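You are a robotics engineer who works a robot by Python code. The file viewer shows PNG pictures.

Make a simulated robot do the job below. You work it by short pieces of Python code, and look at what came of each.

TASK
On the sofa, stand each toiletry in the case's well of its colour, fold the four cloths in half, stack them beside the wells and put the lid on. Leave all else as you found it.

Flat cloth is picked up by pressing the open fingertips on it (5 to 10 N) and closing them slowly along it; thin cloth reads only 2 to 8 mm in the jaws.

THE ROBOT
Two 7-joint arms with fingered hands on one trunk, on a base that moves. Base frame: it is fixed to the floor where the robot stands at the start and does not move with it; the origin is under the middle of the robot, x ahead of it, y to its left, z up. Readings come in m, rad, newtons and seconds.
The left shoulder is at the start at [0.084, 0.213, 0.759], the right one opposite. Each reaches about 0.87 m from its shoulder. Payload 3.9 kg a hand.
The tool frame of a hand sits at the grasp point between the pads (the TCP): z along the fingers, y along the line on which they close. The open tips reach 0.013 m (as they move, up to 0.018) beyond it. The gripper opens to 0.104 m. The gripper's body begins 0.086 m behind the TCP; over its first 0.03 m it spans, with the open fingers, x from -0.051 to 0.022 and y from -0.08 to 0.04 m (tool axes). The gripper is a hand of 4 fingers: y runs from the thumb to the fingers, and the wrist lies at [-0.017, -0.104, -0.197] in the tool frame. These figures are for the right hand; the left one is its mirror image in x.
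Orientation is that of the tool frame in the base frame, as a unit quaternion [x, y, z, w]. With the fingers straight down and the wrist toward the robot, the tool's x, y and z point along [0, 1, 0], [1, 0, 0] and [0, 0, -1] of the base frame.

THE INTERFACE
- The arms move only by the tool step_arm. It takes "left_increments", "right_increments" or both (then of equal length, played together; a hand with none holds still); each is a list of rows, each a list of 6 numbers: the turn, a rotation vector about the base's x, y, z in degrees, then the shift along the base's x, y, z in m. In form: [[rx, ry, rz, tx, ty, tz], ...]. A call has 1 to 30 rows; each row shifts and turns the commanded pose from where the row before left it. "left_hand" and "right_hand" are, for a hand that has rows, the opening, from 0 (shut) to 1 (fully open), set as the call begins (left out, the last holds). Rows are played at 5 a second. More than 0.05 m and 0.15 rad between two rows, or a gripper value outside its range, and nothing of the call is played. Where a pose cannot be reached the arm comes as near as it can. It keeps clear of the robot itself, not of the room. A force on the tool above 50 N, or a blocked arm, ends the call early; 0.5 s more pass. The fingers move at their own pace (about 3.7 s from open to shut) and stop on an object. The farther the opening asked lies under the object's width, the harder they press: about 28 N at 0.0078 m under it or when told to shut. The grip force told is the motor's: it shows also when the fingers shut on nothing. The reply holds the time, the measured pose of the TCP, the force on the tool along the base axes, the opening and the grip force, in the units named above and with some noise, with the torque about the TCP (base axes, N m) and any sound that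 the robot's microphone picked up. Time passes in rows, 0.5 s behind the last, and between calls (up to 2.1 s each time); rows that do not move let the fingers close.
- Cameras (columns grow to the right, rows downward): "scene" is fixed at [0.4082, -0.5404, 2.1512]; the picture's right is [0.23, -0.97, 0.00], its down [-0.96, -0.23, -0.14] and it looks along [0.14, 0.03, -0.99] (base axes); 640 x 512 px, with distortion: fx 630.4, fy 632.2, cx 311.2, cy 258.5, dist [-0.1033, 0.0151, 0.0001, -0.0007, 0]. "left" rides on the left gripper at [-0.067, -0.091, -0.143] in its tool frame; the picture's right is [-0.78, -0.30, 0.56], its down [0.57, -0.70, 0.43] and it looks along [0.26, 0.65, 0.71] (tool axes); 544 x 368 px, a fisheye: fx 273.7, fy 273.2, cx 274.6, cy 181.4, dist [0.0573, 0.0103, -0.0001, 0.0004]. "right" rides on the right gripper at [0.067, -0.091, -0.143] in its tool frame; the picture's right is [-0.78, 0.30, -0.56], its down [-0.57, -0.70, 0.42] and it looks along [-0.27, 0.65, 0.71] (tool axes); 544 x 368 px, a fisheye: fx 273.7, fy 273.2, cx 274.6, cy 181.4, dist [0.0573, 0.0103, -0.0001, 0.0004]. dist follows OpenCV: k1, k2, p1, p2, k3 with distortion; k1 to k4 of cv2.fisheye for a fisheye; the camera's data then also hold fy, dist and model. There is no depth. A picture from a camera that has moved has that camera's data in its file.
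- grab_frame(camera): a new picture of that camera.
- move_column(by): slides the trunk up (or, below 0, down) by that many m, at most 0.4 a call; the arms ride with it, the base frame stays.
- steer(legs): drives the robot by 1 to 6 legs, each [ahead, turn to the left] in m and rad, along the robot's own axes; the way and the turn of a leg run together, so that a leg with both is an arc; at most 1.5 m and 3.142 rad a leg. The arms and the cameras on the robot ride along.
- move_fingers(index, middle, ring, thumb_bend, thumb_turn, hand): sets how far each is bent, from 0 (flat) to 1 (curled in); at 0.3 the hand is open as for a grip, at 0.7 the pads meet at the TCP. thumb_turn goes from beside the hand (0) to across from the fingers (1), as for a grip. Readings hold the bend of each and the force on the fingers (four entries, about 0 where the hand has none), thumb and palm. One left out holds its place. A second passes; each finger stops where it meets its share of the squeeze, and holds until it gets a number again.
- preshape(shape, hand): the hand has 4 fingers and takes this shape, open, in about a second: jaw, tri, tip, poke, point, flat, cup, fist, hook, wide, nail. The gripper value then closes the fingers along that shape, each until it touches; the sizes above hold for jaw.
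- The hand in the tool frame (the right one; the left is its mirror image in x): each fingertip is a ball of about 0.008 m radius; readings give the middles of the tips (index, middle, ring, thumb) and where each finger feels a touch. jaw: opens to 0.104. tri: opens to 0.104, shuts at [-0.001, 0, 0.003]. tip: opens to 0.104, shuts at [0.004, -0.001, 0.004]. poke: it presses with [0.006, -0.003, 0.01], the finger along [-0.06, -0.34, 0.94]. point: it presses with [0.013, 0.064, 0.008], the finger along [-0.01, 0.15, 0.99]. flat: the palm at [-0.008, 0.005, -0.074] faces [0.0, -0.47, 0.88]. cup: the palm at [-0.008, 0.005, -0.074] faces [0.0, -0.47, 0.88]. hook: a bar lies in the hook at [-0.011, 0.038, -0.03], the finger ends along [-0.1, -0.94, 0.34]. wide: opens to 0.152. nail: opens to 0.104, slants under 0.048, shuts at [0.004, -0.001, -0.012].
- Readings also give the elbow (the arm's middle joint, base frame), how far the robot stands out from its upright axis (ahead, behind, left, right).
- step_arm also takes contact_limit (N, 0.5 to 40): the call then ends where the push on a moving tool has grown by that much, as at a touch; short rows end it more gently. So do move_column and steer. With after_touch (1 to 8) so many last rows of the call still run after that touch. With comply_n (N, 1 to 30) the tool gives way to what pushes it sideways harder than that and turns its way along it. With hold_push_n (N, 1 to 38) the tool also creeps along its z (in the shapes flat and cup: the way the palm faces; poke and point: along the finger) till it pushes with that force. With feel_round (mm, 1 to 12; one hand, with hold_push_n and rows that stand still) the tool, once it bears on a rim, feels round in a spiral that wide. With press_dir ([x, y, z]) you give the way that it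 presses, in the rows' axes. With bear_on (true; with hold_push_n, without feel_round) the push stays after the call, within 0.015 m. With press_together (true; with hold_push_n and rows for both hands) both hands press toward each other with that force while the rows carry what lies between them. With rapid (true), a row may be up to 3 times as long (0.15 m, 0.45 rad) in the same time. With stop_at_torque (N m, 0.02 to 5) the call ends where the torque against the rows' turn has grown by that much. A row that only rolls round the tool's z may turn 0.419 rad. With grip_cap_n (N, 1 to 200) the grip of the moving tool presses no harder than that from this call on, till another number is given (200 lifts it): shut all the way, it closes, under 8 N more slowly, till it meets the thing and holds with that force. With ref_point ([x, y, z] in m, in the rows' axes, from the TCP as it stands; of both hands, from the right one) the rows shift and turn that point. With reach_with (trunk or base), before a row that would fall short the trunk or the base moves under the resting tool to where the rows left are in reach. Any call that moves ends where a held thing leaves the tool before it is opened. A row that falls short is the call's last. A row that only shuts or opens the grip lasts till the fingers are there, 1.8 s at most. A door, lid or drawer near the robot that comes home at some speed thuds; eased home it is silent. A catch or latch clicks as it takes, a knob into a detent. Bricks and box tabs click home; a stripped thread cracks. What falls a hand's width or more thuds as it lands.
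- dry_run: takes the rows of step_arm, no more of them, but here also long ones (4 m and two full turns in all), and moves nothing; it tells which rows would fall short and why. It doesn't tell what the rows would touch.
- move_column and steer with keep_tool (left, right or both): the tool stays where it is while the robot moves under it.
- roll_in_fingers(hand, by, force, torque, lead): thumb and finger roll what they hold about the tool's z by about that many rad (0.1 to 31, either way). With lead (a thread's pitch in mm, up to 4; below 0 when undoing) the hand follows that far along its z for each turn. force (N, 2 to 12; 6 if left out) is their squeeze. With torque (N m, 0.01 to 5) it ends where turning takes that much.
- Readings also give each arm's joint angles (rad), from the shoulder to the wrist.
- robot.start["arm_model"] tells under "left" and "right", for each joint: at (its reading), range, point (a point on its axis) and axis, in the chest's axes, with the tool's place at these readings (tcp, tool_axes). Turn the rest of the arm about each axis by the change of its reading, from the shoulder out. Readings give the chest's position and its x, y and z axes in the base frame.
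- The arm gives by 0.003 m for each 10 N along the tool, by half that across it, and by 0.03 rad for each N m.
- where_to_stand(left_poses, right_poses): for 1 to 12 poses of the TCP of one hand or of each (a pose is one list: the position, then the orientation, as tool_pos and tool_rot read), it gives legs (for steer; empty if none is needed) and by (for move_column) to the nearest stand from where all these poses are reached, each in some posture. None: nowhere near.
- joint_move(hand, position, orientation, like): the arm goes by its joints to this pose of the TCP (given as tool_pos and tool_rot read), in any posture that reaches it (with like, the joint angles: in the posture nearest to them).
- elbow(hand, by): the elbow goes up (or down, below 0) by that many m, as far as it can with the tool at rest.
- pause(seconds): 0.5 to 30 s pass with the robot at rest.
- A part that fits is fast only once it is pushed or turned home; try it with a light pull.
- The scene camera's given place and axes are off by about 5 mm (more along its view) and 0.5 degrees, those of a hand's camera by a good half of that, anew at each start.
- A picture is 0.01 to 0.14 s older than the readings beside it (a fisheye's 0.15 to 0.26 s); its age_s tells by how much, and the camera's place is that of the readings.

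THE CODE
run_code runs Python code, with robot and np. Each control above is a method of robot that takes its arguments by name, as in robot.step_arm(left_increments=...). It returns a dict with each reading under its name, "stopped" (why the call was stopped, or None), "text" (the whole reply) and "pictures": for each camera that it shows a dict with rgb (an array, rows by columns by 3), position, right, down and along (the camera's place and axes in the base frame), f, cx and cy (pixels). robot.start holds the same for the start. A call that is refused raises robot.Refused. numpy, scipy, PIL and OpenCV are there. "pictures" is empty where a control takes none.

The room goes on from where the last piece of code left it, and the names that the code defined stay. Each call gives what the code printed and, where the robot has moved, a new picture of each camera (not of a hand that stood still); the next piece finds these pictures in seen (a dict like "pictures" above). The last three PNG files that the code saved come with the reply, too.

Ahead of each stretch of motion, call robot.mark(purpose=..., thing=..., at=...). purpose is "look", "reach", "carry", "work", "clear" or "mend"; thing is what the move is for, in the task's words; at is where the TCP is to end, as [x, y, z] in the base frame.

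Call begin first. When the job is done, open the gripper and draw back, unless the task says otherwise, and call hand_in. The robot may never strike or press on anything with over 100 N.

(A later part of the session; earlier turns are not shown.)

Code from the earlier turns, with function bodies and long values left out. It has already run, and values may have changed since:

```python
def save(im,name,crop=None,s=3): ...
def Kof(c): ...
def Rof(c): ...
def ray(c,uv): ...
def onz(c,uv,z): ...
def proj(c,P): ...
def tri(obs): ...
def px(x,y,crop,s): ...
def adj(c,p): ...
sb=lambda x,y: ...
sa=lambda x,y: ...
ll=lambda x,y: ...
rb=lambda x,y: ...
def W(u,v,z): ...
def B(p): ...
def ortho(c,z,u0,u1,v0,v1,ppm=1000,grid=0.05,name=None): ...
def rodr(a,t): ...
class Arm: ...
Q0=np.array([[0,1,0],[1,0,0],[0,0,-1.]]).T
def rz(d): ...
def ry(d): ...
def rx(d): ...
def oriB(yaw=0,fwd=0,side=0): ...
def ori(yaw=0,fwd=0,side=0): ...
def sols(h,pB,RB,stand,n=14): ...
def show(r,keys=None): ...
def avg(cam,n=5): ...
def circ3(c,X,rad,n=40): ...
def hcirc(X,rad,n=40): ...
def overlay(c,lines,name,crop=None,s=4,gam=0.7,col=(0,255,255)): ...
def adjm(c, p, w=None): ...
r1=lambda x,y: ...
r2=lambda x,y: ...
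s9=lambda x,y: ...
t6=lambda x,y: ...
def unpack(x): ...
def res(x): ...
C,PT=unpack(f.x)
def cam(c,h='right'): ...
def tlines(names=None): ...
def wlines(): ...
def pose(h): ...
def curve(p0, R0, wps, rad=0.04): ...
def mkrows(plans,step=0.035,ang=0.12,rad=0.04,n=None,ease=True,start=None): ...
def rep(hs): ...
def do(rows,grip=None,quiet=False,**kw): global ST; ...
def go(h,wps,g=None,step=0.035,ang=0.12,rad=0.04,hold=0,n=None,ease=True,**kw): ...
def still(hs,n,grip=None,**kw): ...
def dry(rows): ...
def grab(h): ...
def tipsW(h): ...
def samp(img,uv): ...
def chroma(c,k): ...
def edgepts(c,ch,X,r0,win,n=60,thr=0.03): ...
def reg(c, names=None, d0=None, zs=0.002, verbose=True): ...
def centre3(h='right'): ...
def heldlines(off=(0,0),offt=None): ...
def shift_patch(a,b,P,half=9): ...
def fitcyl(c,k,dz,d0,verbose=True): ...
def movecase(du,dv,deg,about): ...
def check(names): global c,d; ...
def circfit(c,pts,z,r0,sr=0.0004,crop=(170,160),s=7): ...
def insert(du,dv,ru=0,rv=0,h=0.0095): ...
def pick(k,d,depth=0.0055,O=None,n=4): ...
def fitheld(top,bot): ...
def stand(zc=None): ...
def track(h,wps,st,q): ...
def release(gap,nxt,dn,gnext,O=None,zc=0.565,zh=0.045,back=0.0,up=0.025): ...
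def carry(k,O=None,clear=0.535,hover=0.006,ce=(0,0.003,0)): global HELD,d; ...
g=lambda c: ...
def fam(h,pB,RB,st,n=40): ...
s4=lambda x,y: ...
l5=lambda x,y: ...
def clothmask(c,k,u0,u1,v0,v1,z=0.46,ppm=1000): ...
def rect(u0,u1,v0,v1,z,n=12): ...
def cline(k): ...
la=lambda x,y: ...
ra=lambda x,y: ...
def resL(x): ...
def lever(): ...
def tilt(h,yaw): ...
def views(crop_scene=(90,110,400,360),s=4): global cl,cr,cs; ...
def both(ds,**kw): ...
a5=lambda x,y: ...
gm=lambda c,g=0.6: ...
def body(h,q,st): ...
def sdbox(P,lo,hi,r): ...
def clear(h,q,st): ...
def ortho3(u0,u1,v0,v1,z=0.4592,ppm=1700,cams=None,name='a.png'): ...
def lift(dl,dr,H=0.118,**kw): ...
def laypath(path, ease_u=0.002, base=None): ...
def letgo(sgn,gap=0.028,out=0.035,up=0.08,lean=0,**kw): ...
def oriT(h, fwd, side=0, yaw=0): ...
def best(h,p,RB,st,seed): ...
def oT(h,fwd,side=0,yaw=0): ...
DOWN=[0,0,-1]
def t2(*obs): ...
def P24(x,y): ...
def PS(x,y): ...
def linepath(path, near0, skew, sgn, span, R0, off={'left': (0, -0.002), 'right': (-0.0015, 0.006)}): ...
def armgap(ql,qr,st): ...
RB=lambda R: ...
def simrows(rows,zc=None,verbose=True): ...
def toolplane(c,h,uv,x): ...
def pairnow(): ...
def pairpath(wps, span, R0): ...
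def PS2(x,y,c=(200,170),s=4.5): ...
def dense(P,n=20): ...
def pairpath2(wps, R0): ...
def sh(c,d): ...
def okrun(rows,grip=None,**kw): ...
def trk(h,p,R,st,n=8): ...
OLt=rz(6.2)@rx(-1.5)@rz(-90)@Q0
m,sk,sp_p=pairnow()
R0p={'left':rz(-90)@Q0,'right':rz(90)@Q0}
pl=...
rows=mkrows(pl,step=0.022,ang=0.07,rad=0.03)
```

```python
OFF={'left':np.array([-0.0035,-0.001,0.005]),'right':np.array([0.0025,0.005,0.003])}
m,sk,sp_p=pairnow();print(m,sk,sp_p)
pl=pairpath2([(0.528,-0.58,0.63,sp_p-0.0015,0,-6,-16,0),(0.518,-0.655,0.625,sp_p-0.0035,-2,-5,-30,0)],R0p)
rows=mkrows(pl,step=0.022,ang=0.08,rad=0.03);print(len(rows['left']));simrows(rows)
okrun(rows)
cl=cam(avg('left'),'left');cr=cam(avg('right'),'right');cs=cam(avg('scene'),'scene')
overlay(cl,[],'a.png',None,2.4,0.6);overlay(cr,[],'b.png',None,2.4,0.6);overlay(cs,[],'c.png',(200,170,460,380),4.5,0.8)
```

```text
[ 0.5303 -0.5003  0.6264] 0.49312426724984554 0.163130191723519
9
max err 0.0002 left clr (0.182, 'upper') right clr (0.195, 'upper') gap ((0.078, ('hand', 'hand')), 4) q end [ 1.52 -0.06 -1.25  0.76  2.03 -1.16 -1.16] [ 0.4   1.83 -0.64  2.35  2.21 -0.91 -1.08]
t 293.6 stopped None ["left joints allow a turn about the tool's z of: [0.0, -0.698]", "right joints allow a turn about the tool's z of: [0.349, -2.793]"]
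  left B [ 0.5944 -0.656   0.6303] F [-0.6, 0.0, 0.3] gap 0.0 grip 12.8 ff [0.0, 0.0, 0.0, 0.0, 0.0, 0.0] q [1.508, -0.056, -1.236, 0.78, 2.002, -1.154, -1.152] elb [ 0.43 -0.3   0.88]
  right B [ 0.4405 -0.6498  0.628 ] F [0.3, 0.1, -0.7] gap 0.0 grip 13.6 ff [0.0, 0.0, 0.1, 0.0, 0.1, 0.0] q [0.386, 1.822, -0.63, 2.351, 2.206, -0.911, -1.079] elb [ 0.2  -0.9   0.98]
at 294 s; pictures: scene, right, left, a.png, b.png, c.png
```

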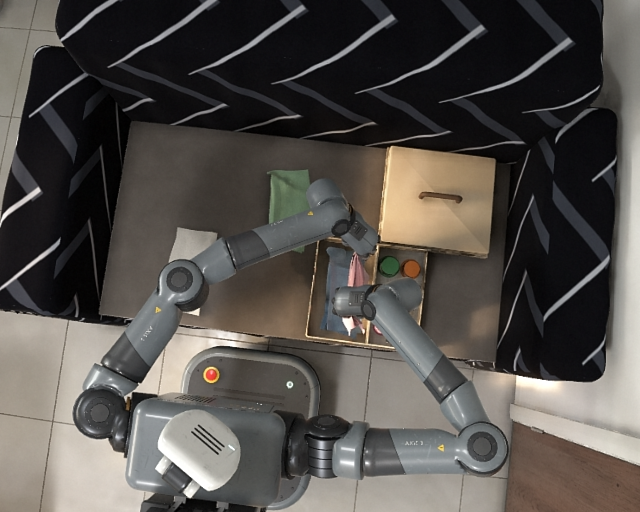

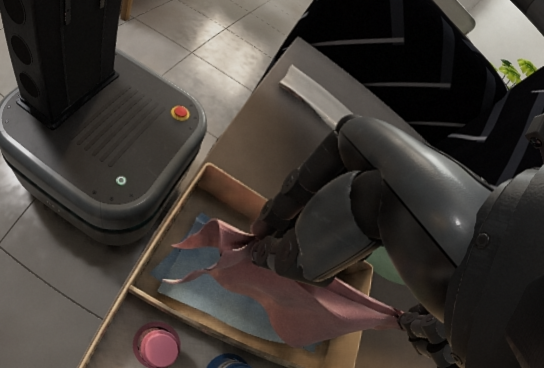

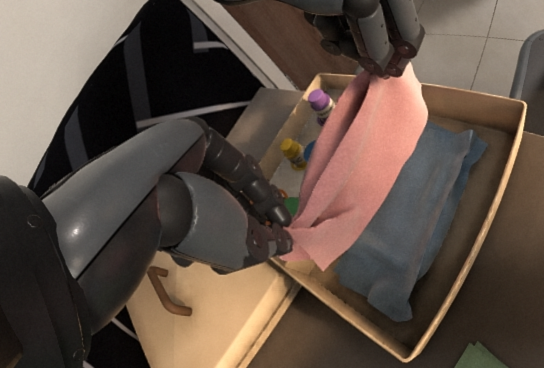

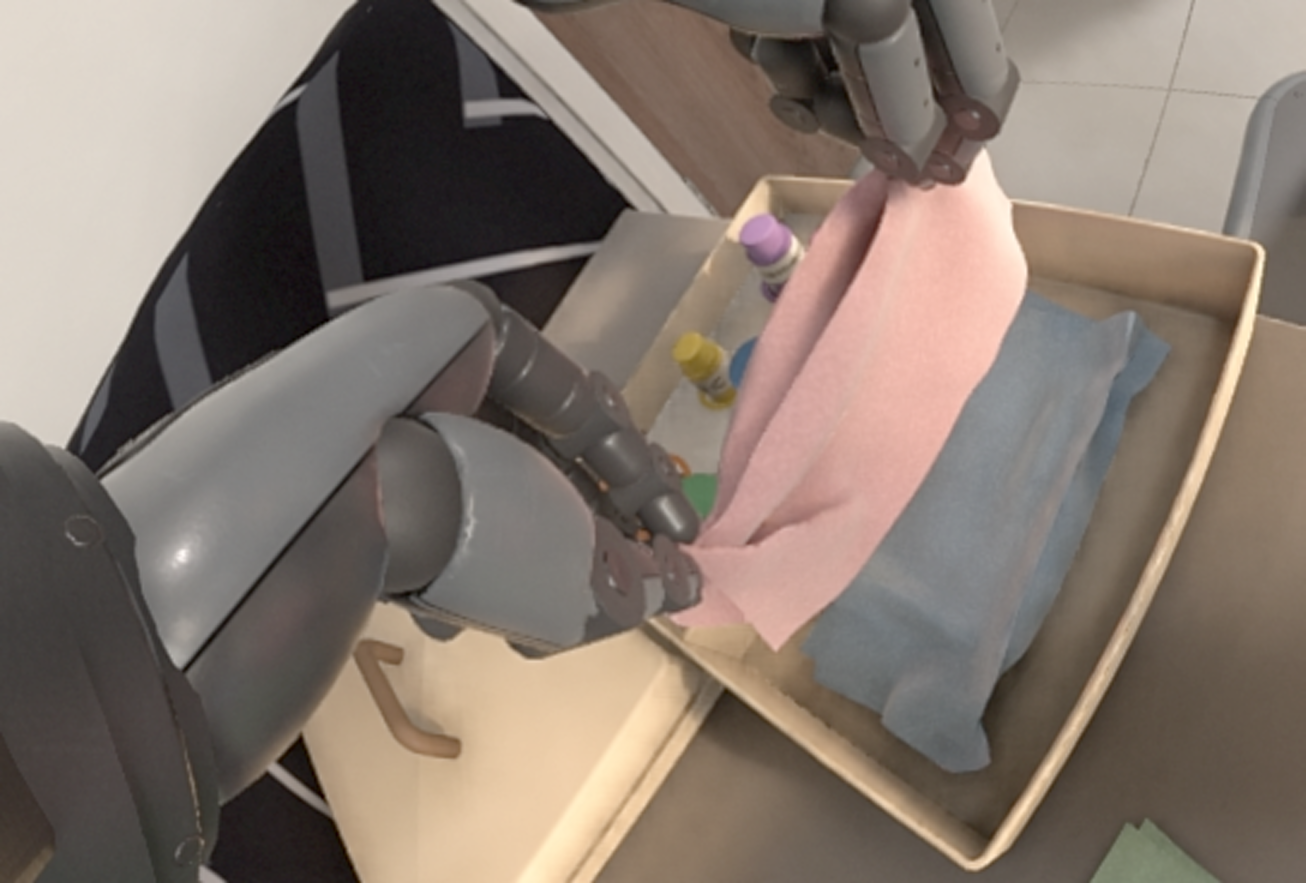

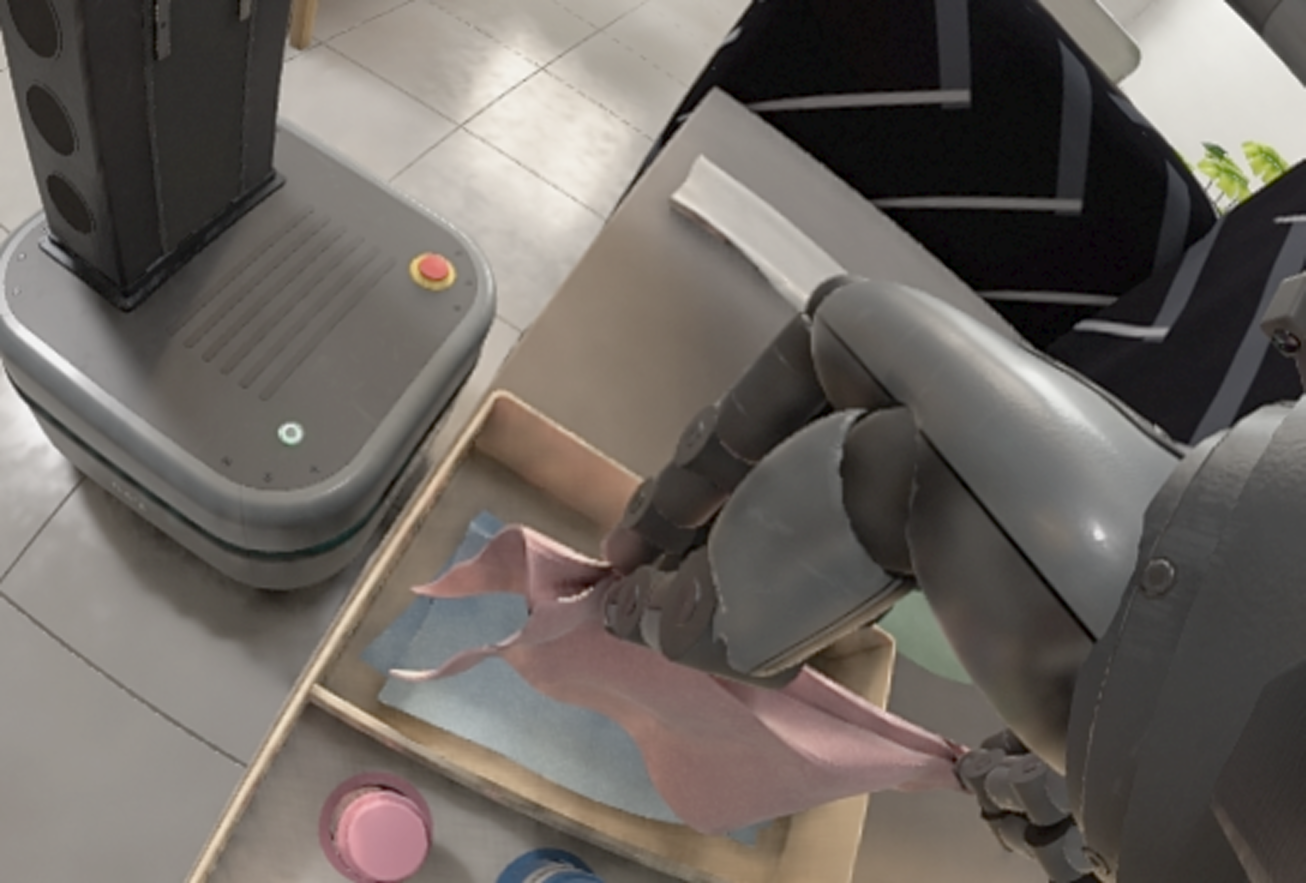

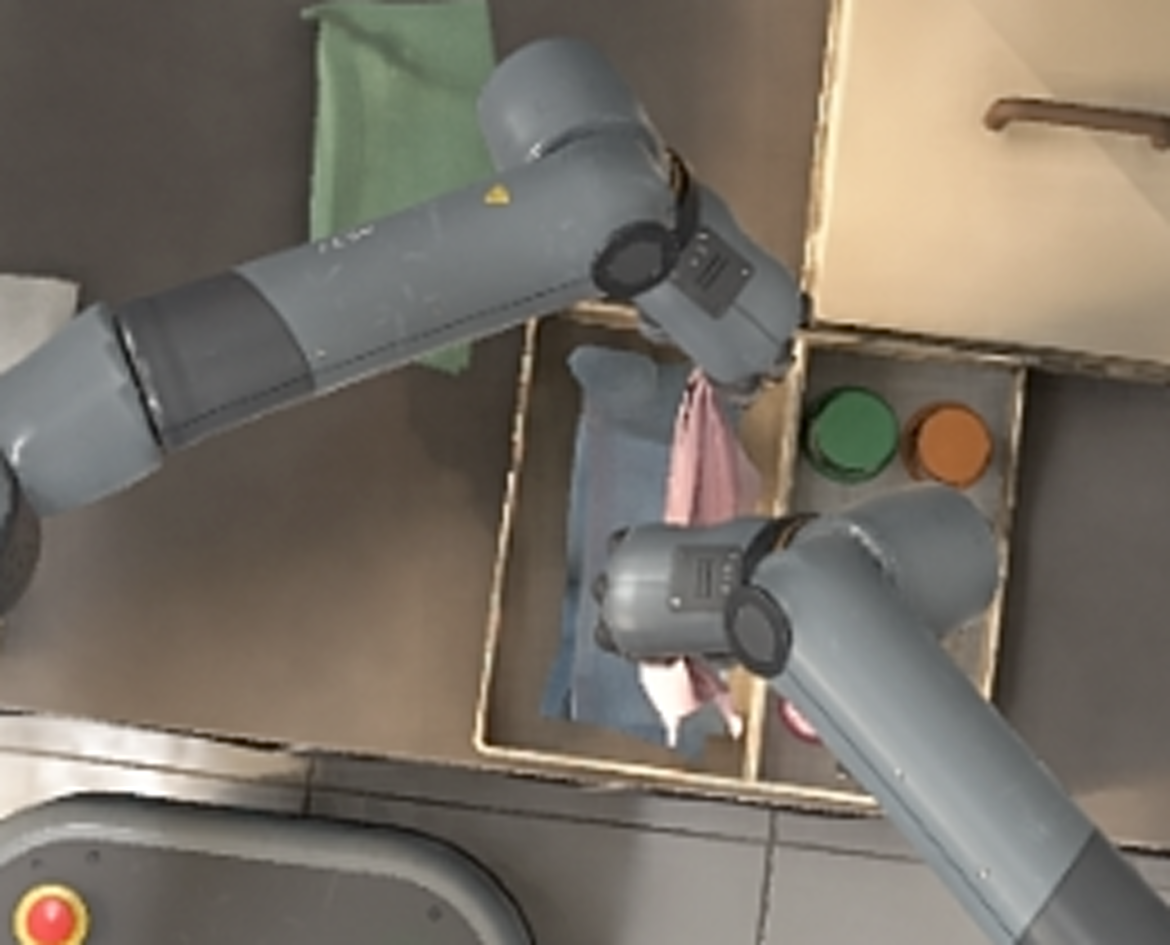

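```python
PT_old=dict(PT)
# rigid update of the case from the scene camera, as the change since the picture before the slide
def ringpos(c,k,d0):
    return PT['w'+k]+reg(c,[k],d0,zs=0.0003,verbose=False)
names=['green','orange']
for k in names: print(k,B(ringpos(cs,k,W(0,0.008,0))).round(4),B(PT['w'+k]).round(4))
th=np.radians(-1.45);c0=B(PT['wblue']);d0=np.array([0.0008,0.0085,0])
for k in PT:
    if k.startswith('w') or k.startswith('case'):
        p=B(PT_old[k])-c0;PT[k]=W(*(c0+d0+rz(np.degrees(th))@p))
print({k:B(v).round(4).tolist() for k,v in PT.items() if k.startswith('case')})
rim=np.array([PT[k] for k in('caseFL','caseNL','caseNR','caseFR','caseFL')])
try: dR=reg(cr,['pink','blue'],W(*OFF['right']))
except Exception as e: print(e)
try: dL=reg(cl,['purple','yellow'],W(*OFF['left']))
except Exception as e: print(e)
clm,crm=sh(cl,dL),sh(cr,dR)
print('NL',t2((crm,P24(412,590)),(cs,PS2(673,745))))
print('NR',t2((crm,P24(390,673)),(cs,PS2(738,737))))
print('bulge',t2((crm,P24(710,833)),(cs,PS2(762,500))))
for z in(0.53,0.54,0.55): print('FL',z,B(onz(clm,np.array([P24(778,652)]),z)).round(3))
overlay(clm,[dense(rim)],'a.png',(240,40,544,368),3.3,0.55);overlay(crm,[dense(rim)],'b.png',(100,140,450,368),3.8,0.55);overlay(cs,[dense(rim)],'c.png',(290,215,450,365),7,0.8)
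```

```text
green [ 0.5844 -0.7513  0.4825] [ 0.5839 -0.7582  0.4825]
orange [ 0.5847 -0.8084  0.4825] [ 0.5849 -0.8164  0.4825]
{'caseFL': [0.6384, -0.5587, 0.5178], 'caseNL': [0.3753, -0.5571, 0.518], 'caseNR': [0.3744, -0.8436, 0.5176], 'caseFR': [0.6343, -0.8451, 0.5177]}
offset B mm [0.4965 6.8424 2.6981] dr -0.04 {'pink': (50, -0.01, 0.15), 'blue': (22, -0.02, 0.13)}
offset B mm [-6.3004 -0.4605  4.997 ] dr -0.01 {'yellow': (17, -0.02, 0.42)}
NL (array([ 0.3898, -0.6662,  0.5262]), [0.0001, 0.0001])
NR (array([ 0.3978, -0.701 ,  0.5433]), [0.0005, 0.0005])
bulge (array([ 0.5339, -0.701 ,  0.5401]), [0.0019, 0.0019])
FL 0.53 [ 0.612 -0.662  0.53 ]
FL 0.54 [ 0.611 -0.656  0.54 ]
FL 0.55 [ 0.61  -0.651  0.55 ]
at 294 s; pictures: a.png, b.png, c.png
```

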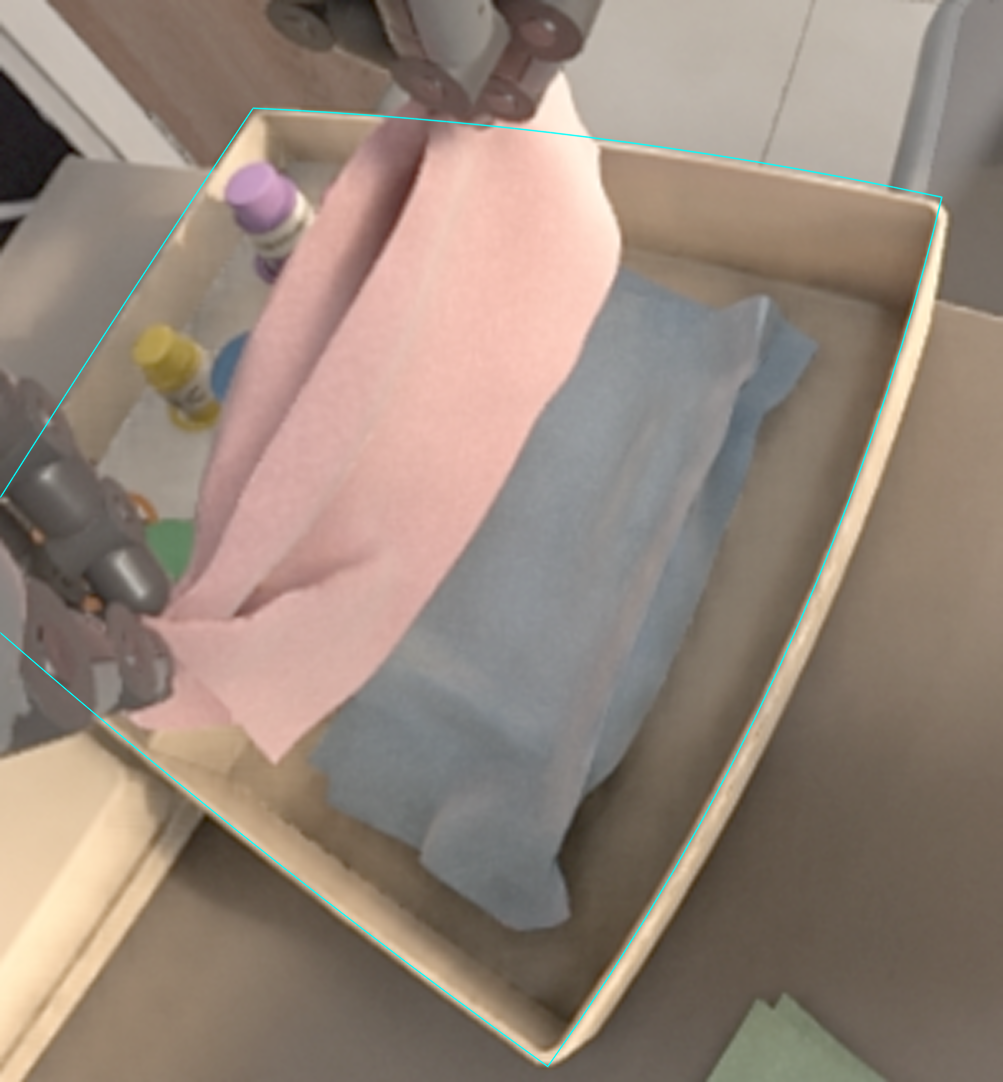

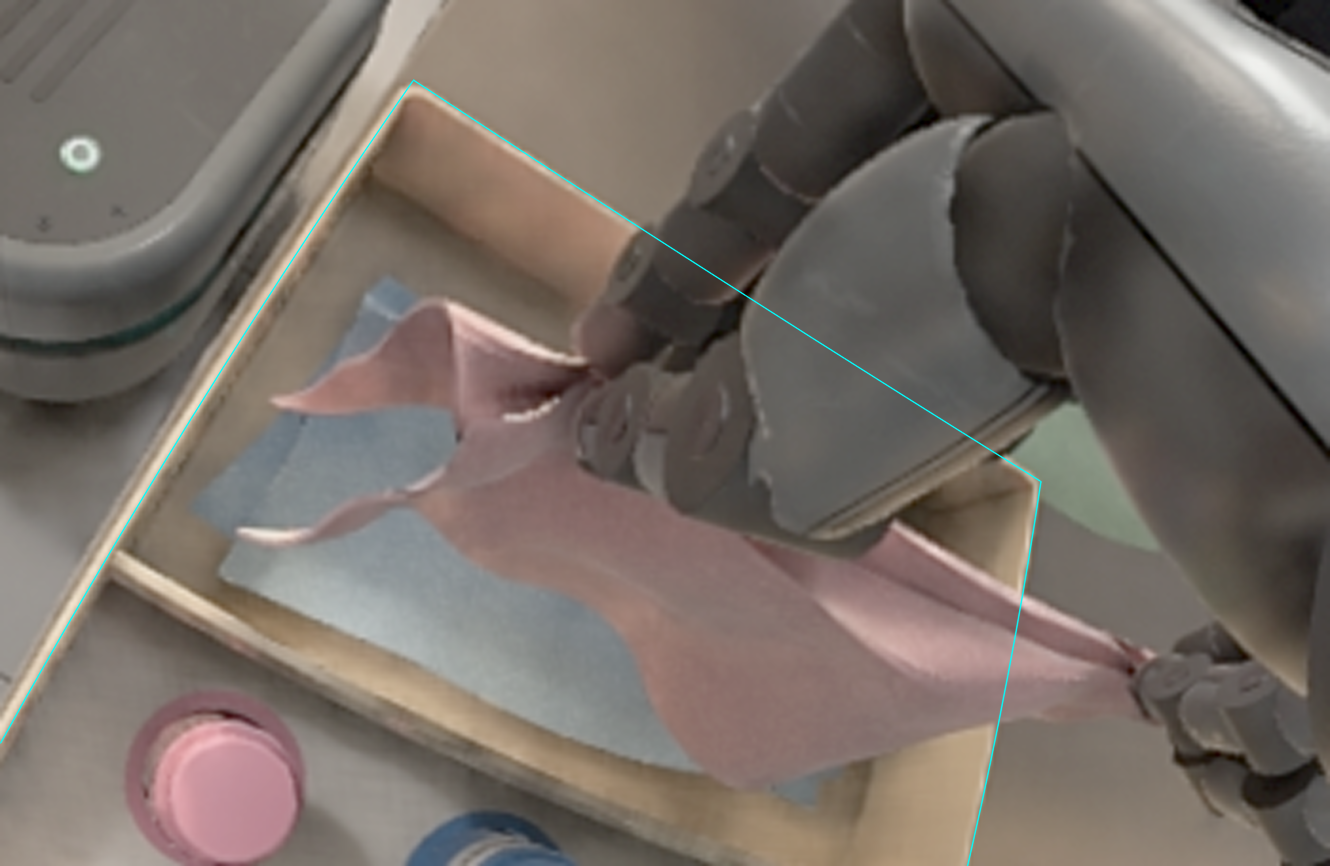

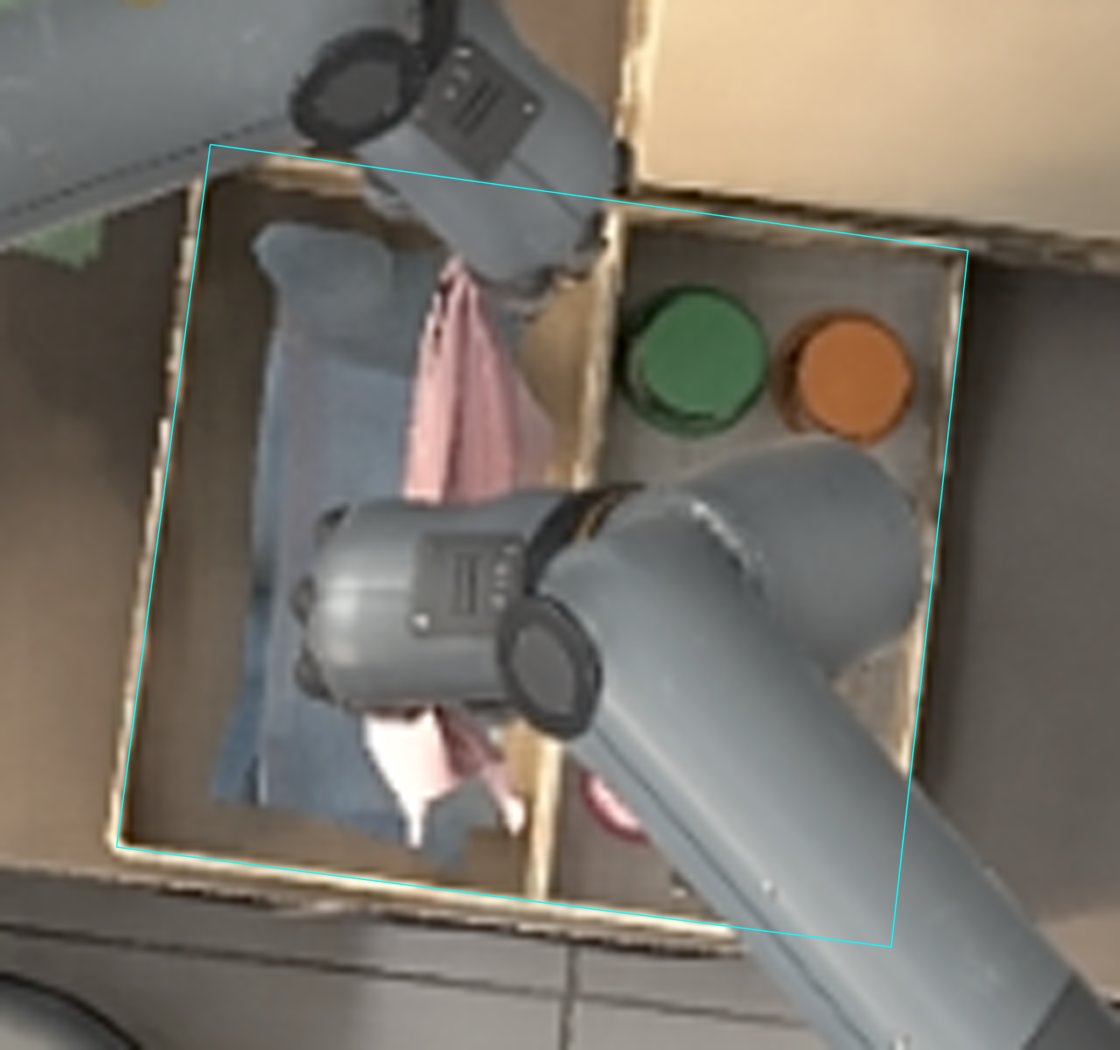

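```python
OFF={'left':np.array([-0.0055,-0.0005,0.005]),'right':np.array([0.001,0.0065,0.003])}
m,sk,s1=pairnow();print(m,sk,s1)
pl=pairpath2([(0.521,-0.661,0.594,s1,-3,-5,-32,0),(0.522,-0.692,0.57,s1,-8,-5,-32,0),(0.521,-0.67,0.557,s1,-9,-5,-32,0),(0.519,-0.64,0.537,s1,-11,-5,-32,0),(0.517,-0.611,0.512,s1,-13,-5,-32,0)],R0p)
rows=mkrows(pl,step=0.011,ang=0.06,rad=0.008);print(len(rows['left']));simrows(rows)
okrun(rows)
views((200,170,460,380),4.5)
```

```text
[ 0.5197 -0.6559  0.6251] 0.2641722110250609 0.16042618215475526
17
max err 0.0107 left clr (0.208, 'wrist') right clr (0.193, 'upper') gap ((0.072, ('hand', 'hand')), 6) q end [ 1.01 -0.06 -0.85  0.86  1.53 -1.21 -1.43] [ 0.4   1.39 -0.93  2.33  1.39 -0.98 -0.62]
NOT RUN: left hand would fall short: row 4, 5, 6, 7 (row 4: the arm would meet the robot's body; short by 0.006 m and 0.017 rad; another posture of the arm reaches the last pose; with reach_with the robot looks for a place from which the rows are in reach)
left fingertips at the last pose, as now bent (base frame): [[0.642, -0.551, 0.516], [0.661, -0.555, 0.515], [0.682, -0.538, 0.582], [0.655, -0.541, 0.513]]
right fingertips at the last pose, as now bent (base frame): [[0.493, -0.556, 0.513], [0.511, -0.554, 0.51], [0.535, -0.541, 0.576], [0.503, -0.569, 0.515]]
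at 294 s; pictures: scene, a.png, b.png, c.png
```

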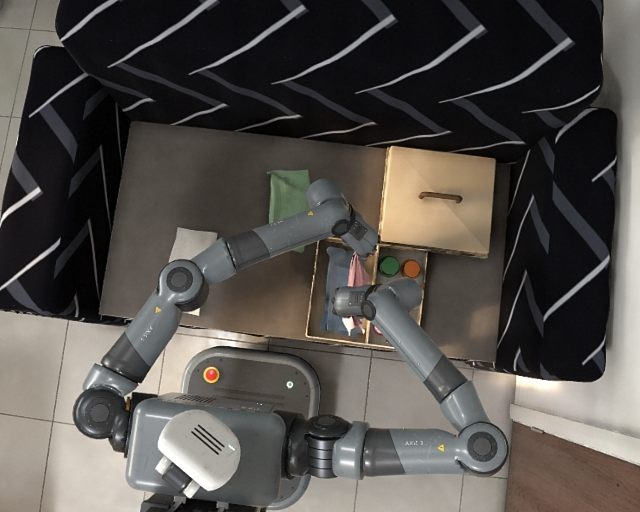

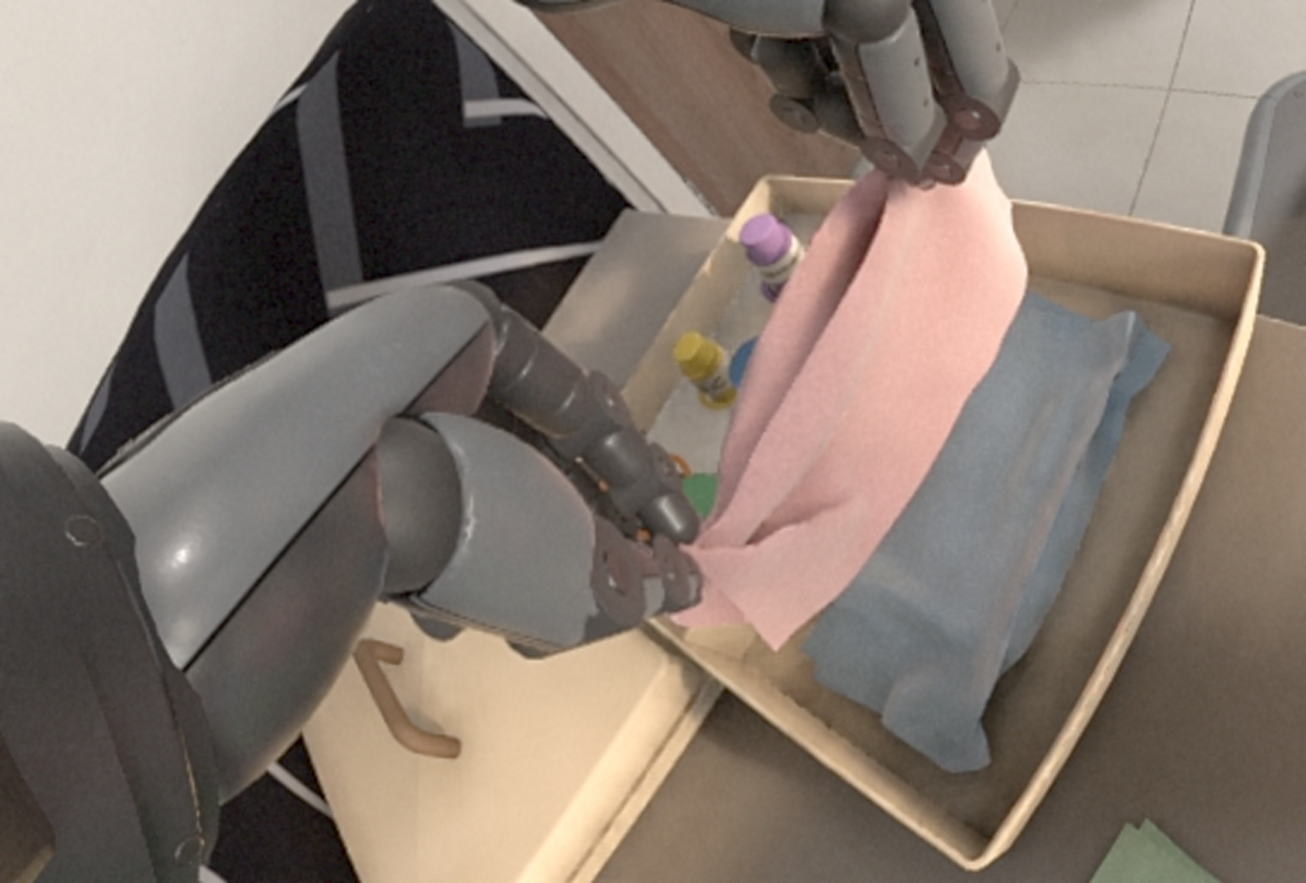

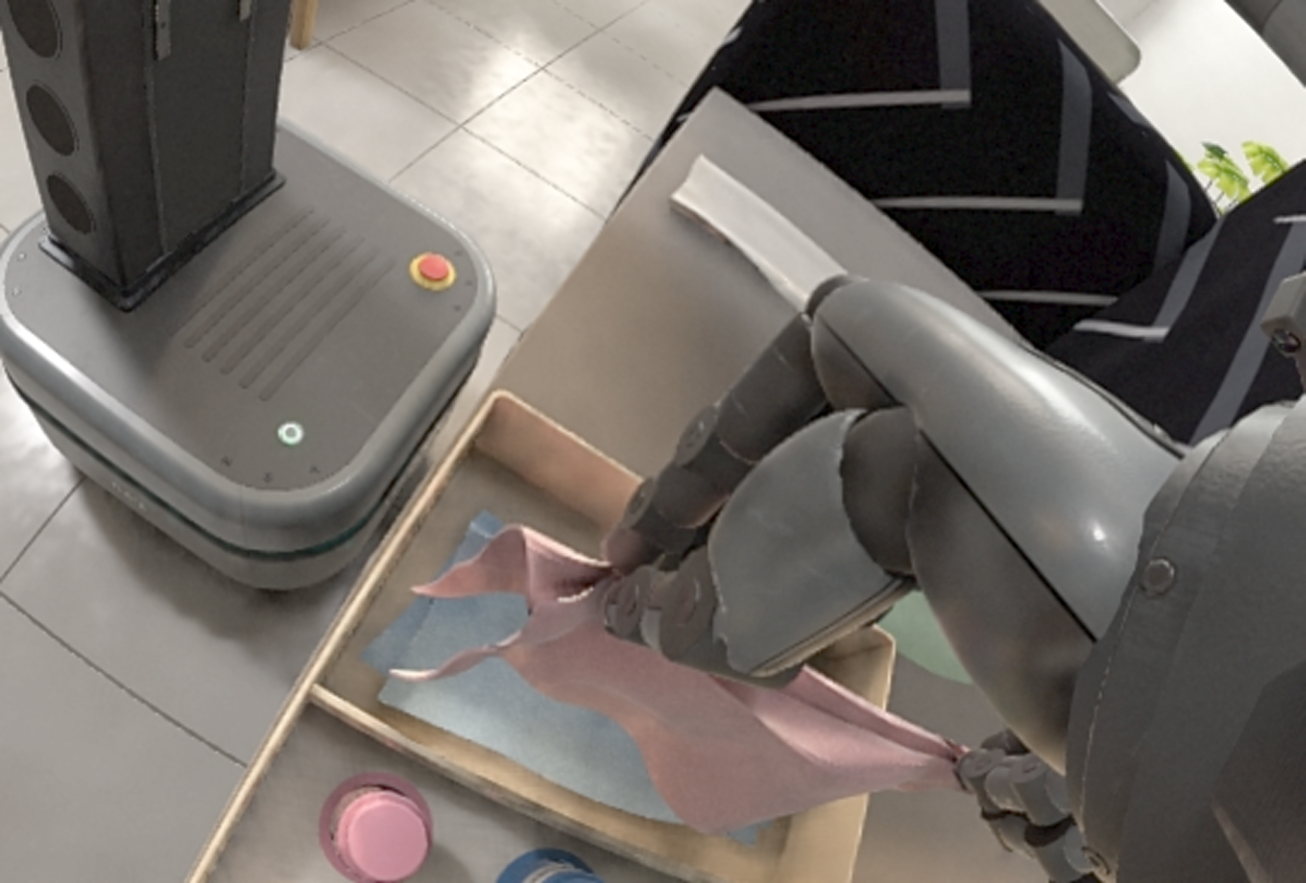

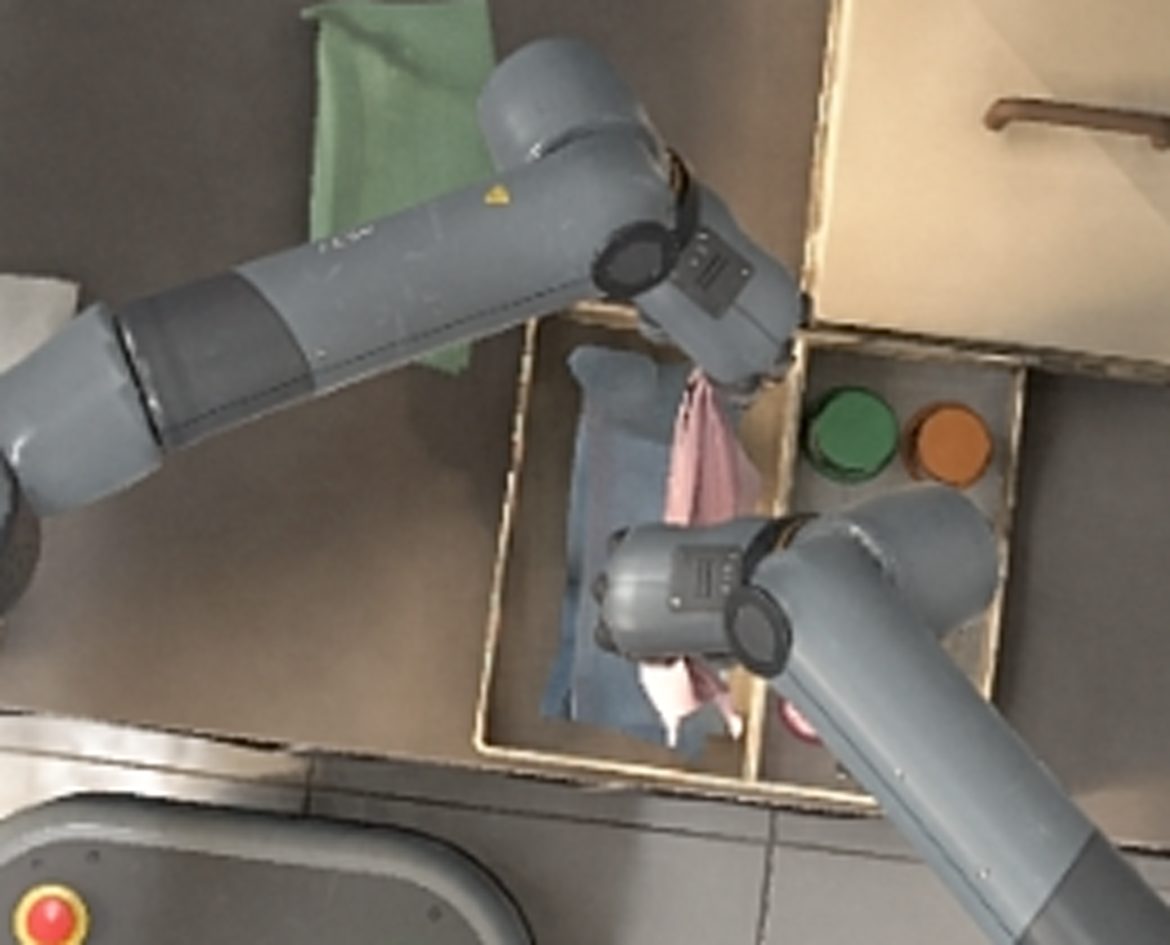

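```python
def pp(wps,R0):
    # dicts or tuples: (mid u, mid v, z, span, lean, near fwd tilt, far yaw, far fwd tilt[, near yaw, skew])
    plans={'left':[],'right':[]}
    for w in wps:
        u,v,z,span,lean,ft,fy,lt=w[:8];ny=w[8] if len(w)>8 else 0;sk=w[9] if len(w)>9 else 0
        a=np.array([np.cos(np.radians(sk)),np.sin(np.radians(sk)),0])
        for h,s in(('left',1),('right',-1)):
            p=np.array([u,v,z])+s*a*span/2+OFF[h]
            plans[h].append((W(*p),rz(6.2+sk)@rx(lean)@(ry(-ft)@rz(ny) if h=='right' else ry(-lt)@rz(fy))@R0[h]))
    return plans
pl=pp([(0.521,-0.661,0.594,s1,-4,-5,-31,5),(0.522,-0.691,0.57,s1,-9,-5,-31,7),(0.521,-0.67,0.557,s1,-10,-5,-31,7),(0.519,-0.64,0.537,s1,-11,-5,-31,7),(0.517,-0.611,0.512,s1,-13,-5,-31,7)],R0p)
rows=mkrows(pl,step=0.011,ang=0.06,rad=0.008);print(len(rows['left']));simrows(rows)
if okrun(rows): views((200,170,460,380),4.5)
```

```text
17
max err 0.0003 left clr (0.202, 'upper') right clr (0.193, 'upper') gap ((0.068, ('hand', 'hand')), 12) q end [ 1.21  0.16 -1.34  1.1   1.93 -0.82 -1.34] [ 0.39  1.39 -0.93  2.32  1.39 -0.98 -0.62]
t 298.3 stopped None ["left joints allow a turn about the tool's z of: [0.524, -0.349]", "right joints allow a turn about the tool's z of: [2.967, -1.396]"]
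  left B [ 0.5912 -0.6112  0.5168] F [-0.4, -0.3, 0.4] gap 0.0 grip 12.8 ff [0.0, 0.0, 0.0, 0.1, 0.1, 0.1] q [1.218, 0.162, -1.354, 1.101, 1.934, -0.815, -1.333] elb [ 0.44 -0.22  0.82]
  right B [ 0.4376 -0.6043  0.5148] F [0.1, -0.1, -0.4] gap 0.0 grip 12.9 ff [0.0, 0.0, 0.0, 0.0, 0.0, 0.1] q [0.408, 1.393, -0.948, 2.327, 1.391, -0.967, -0.614] elb [ 0.24 -0.9   0.86]
at 298 s; pictures: scene, right, left, a.png, b.png, c.png
```

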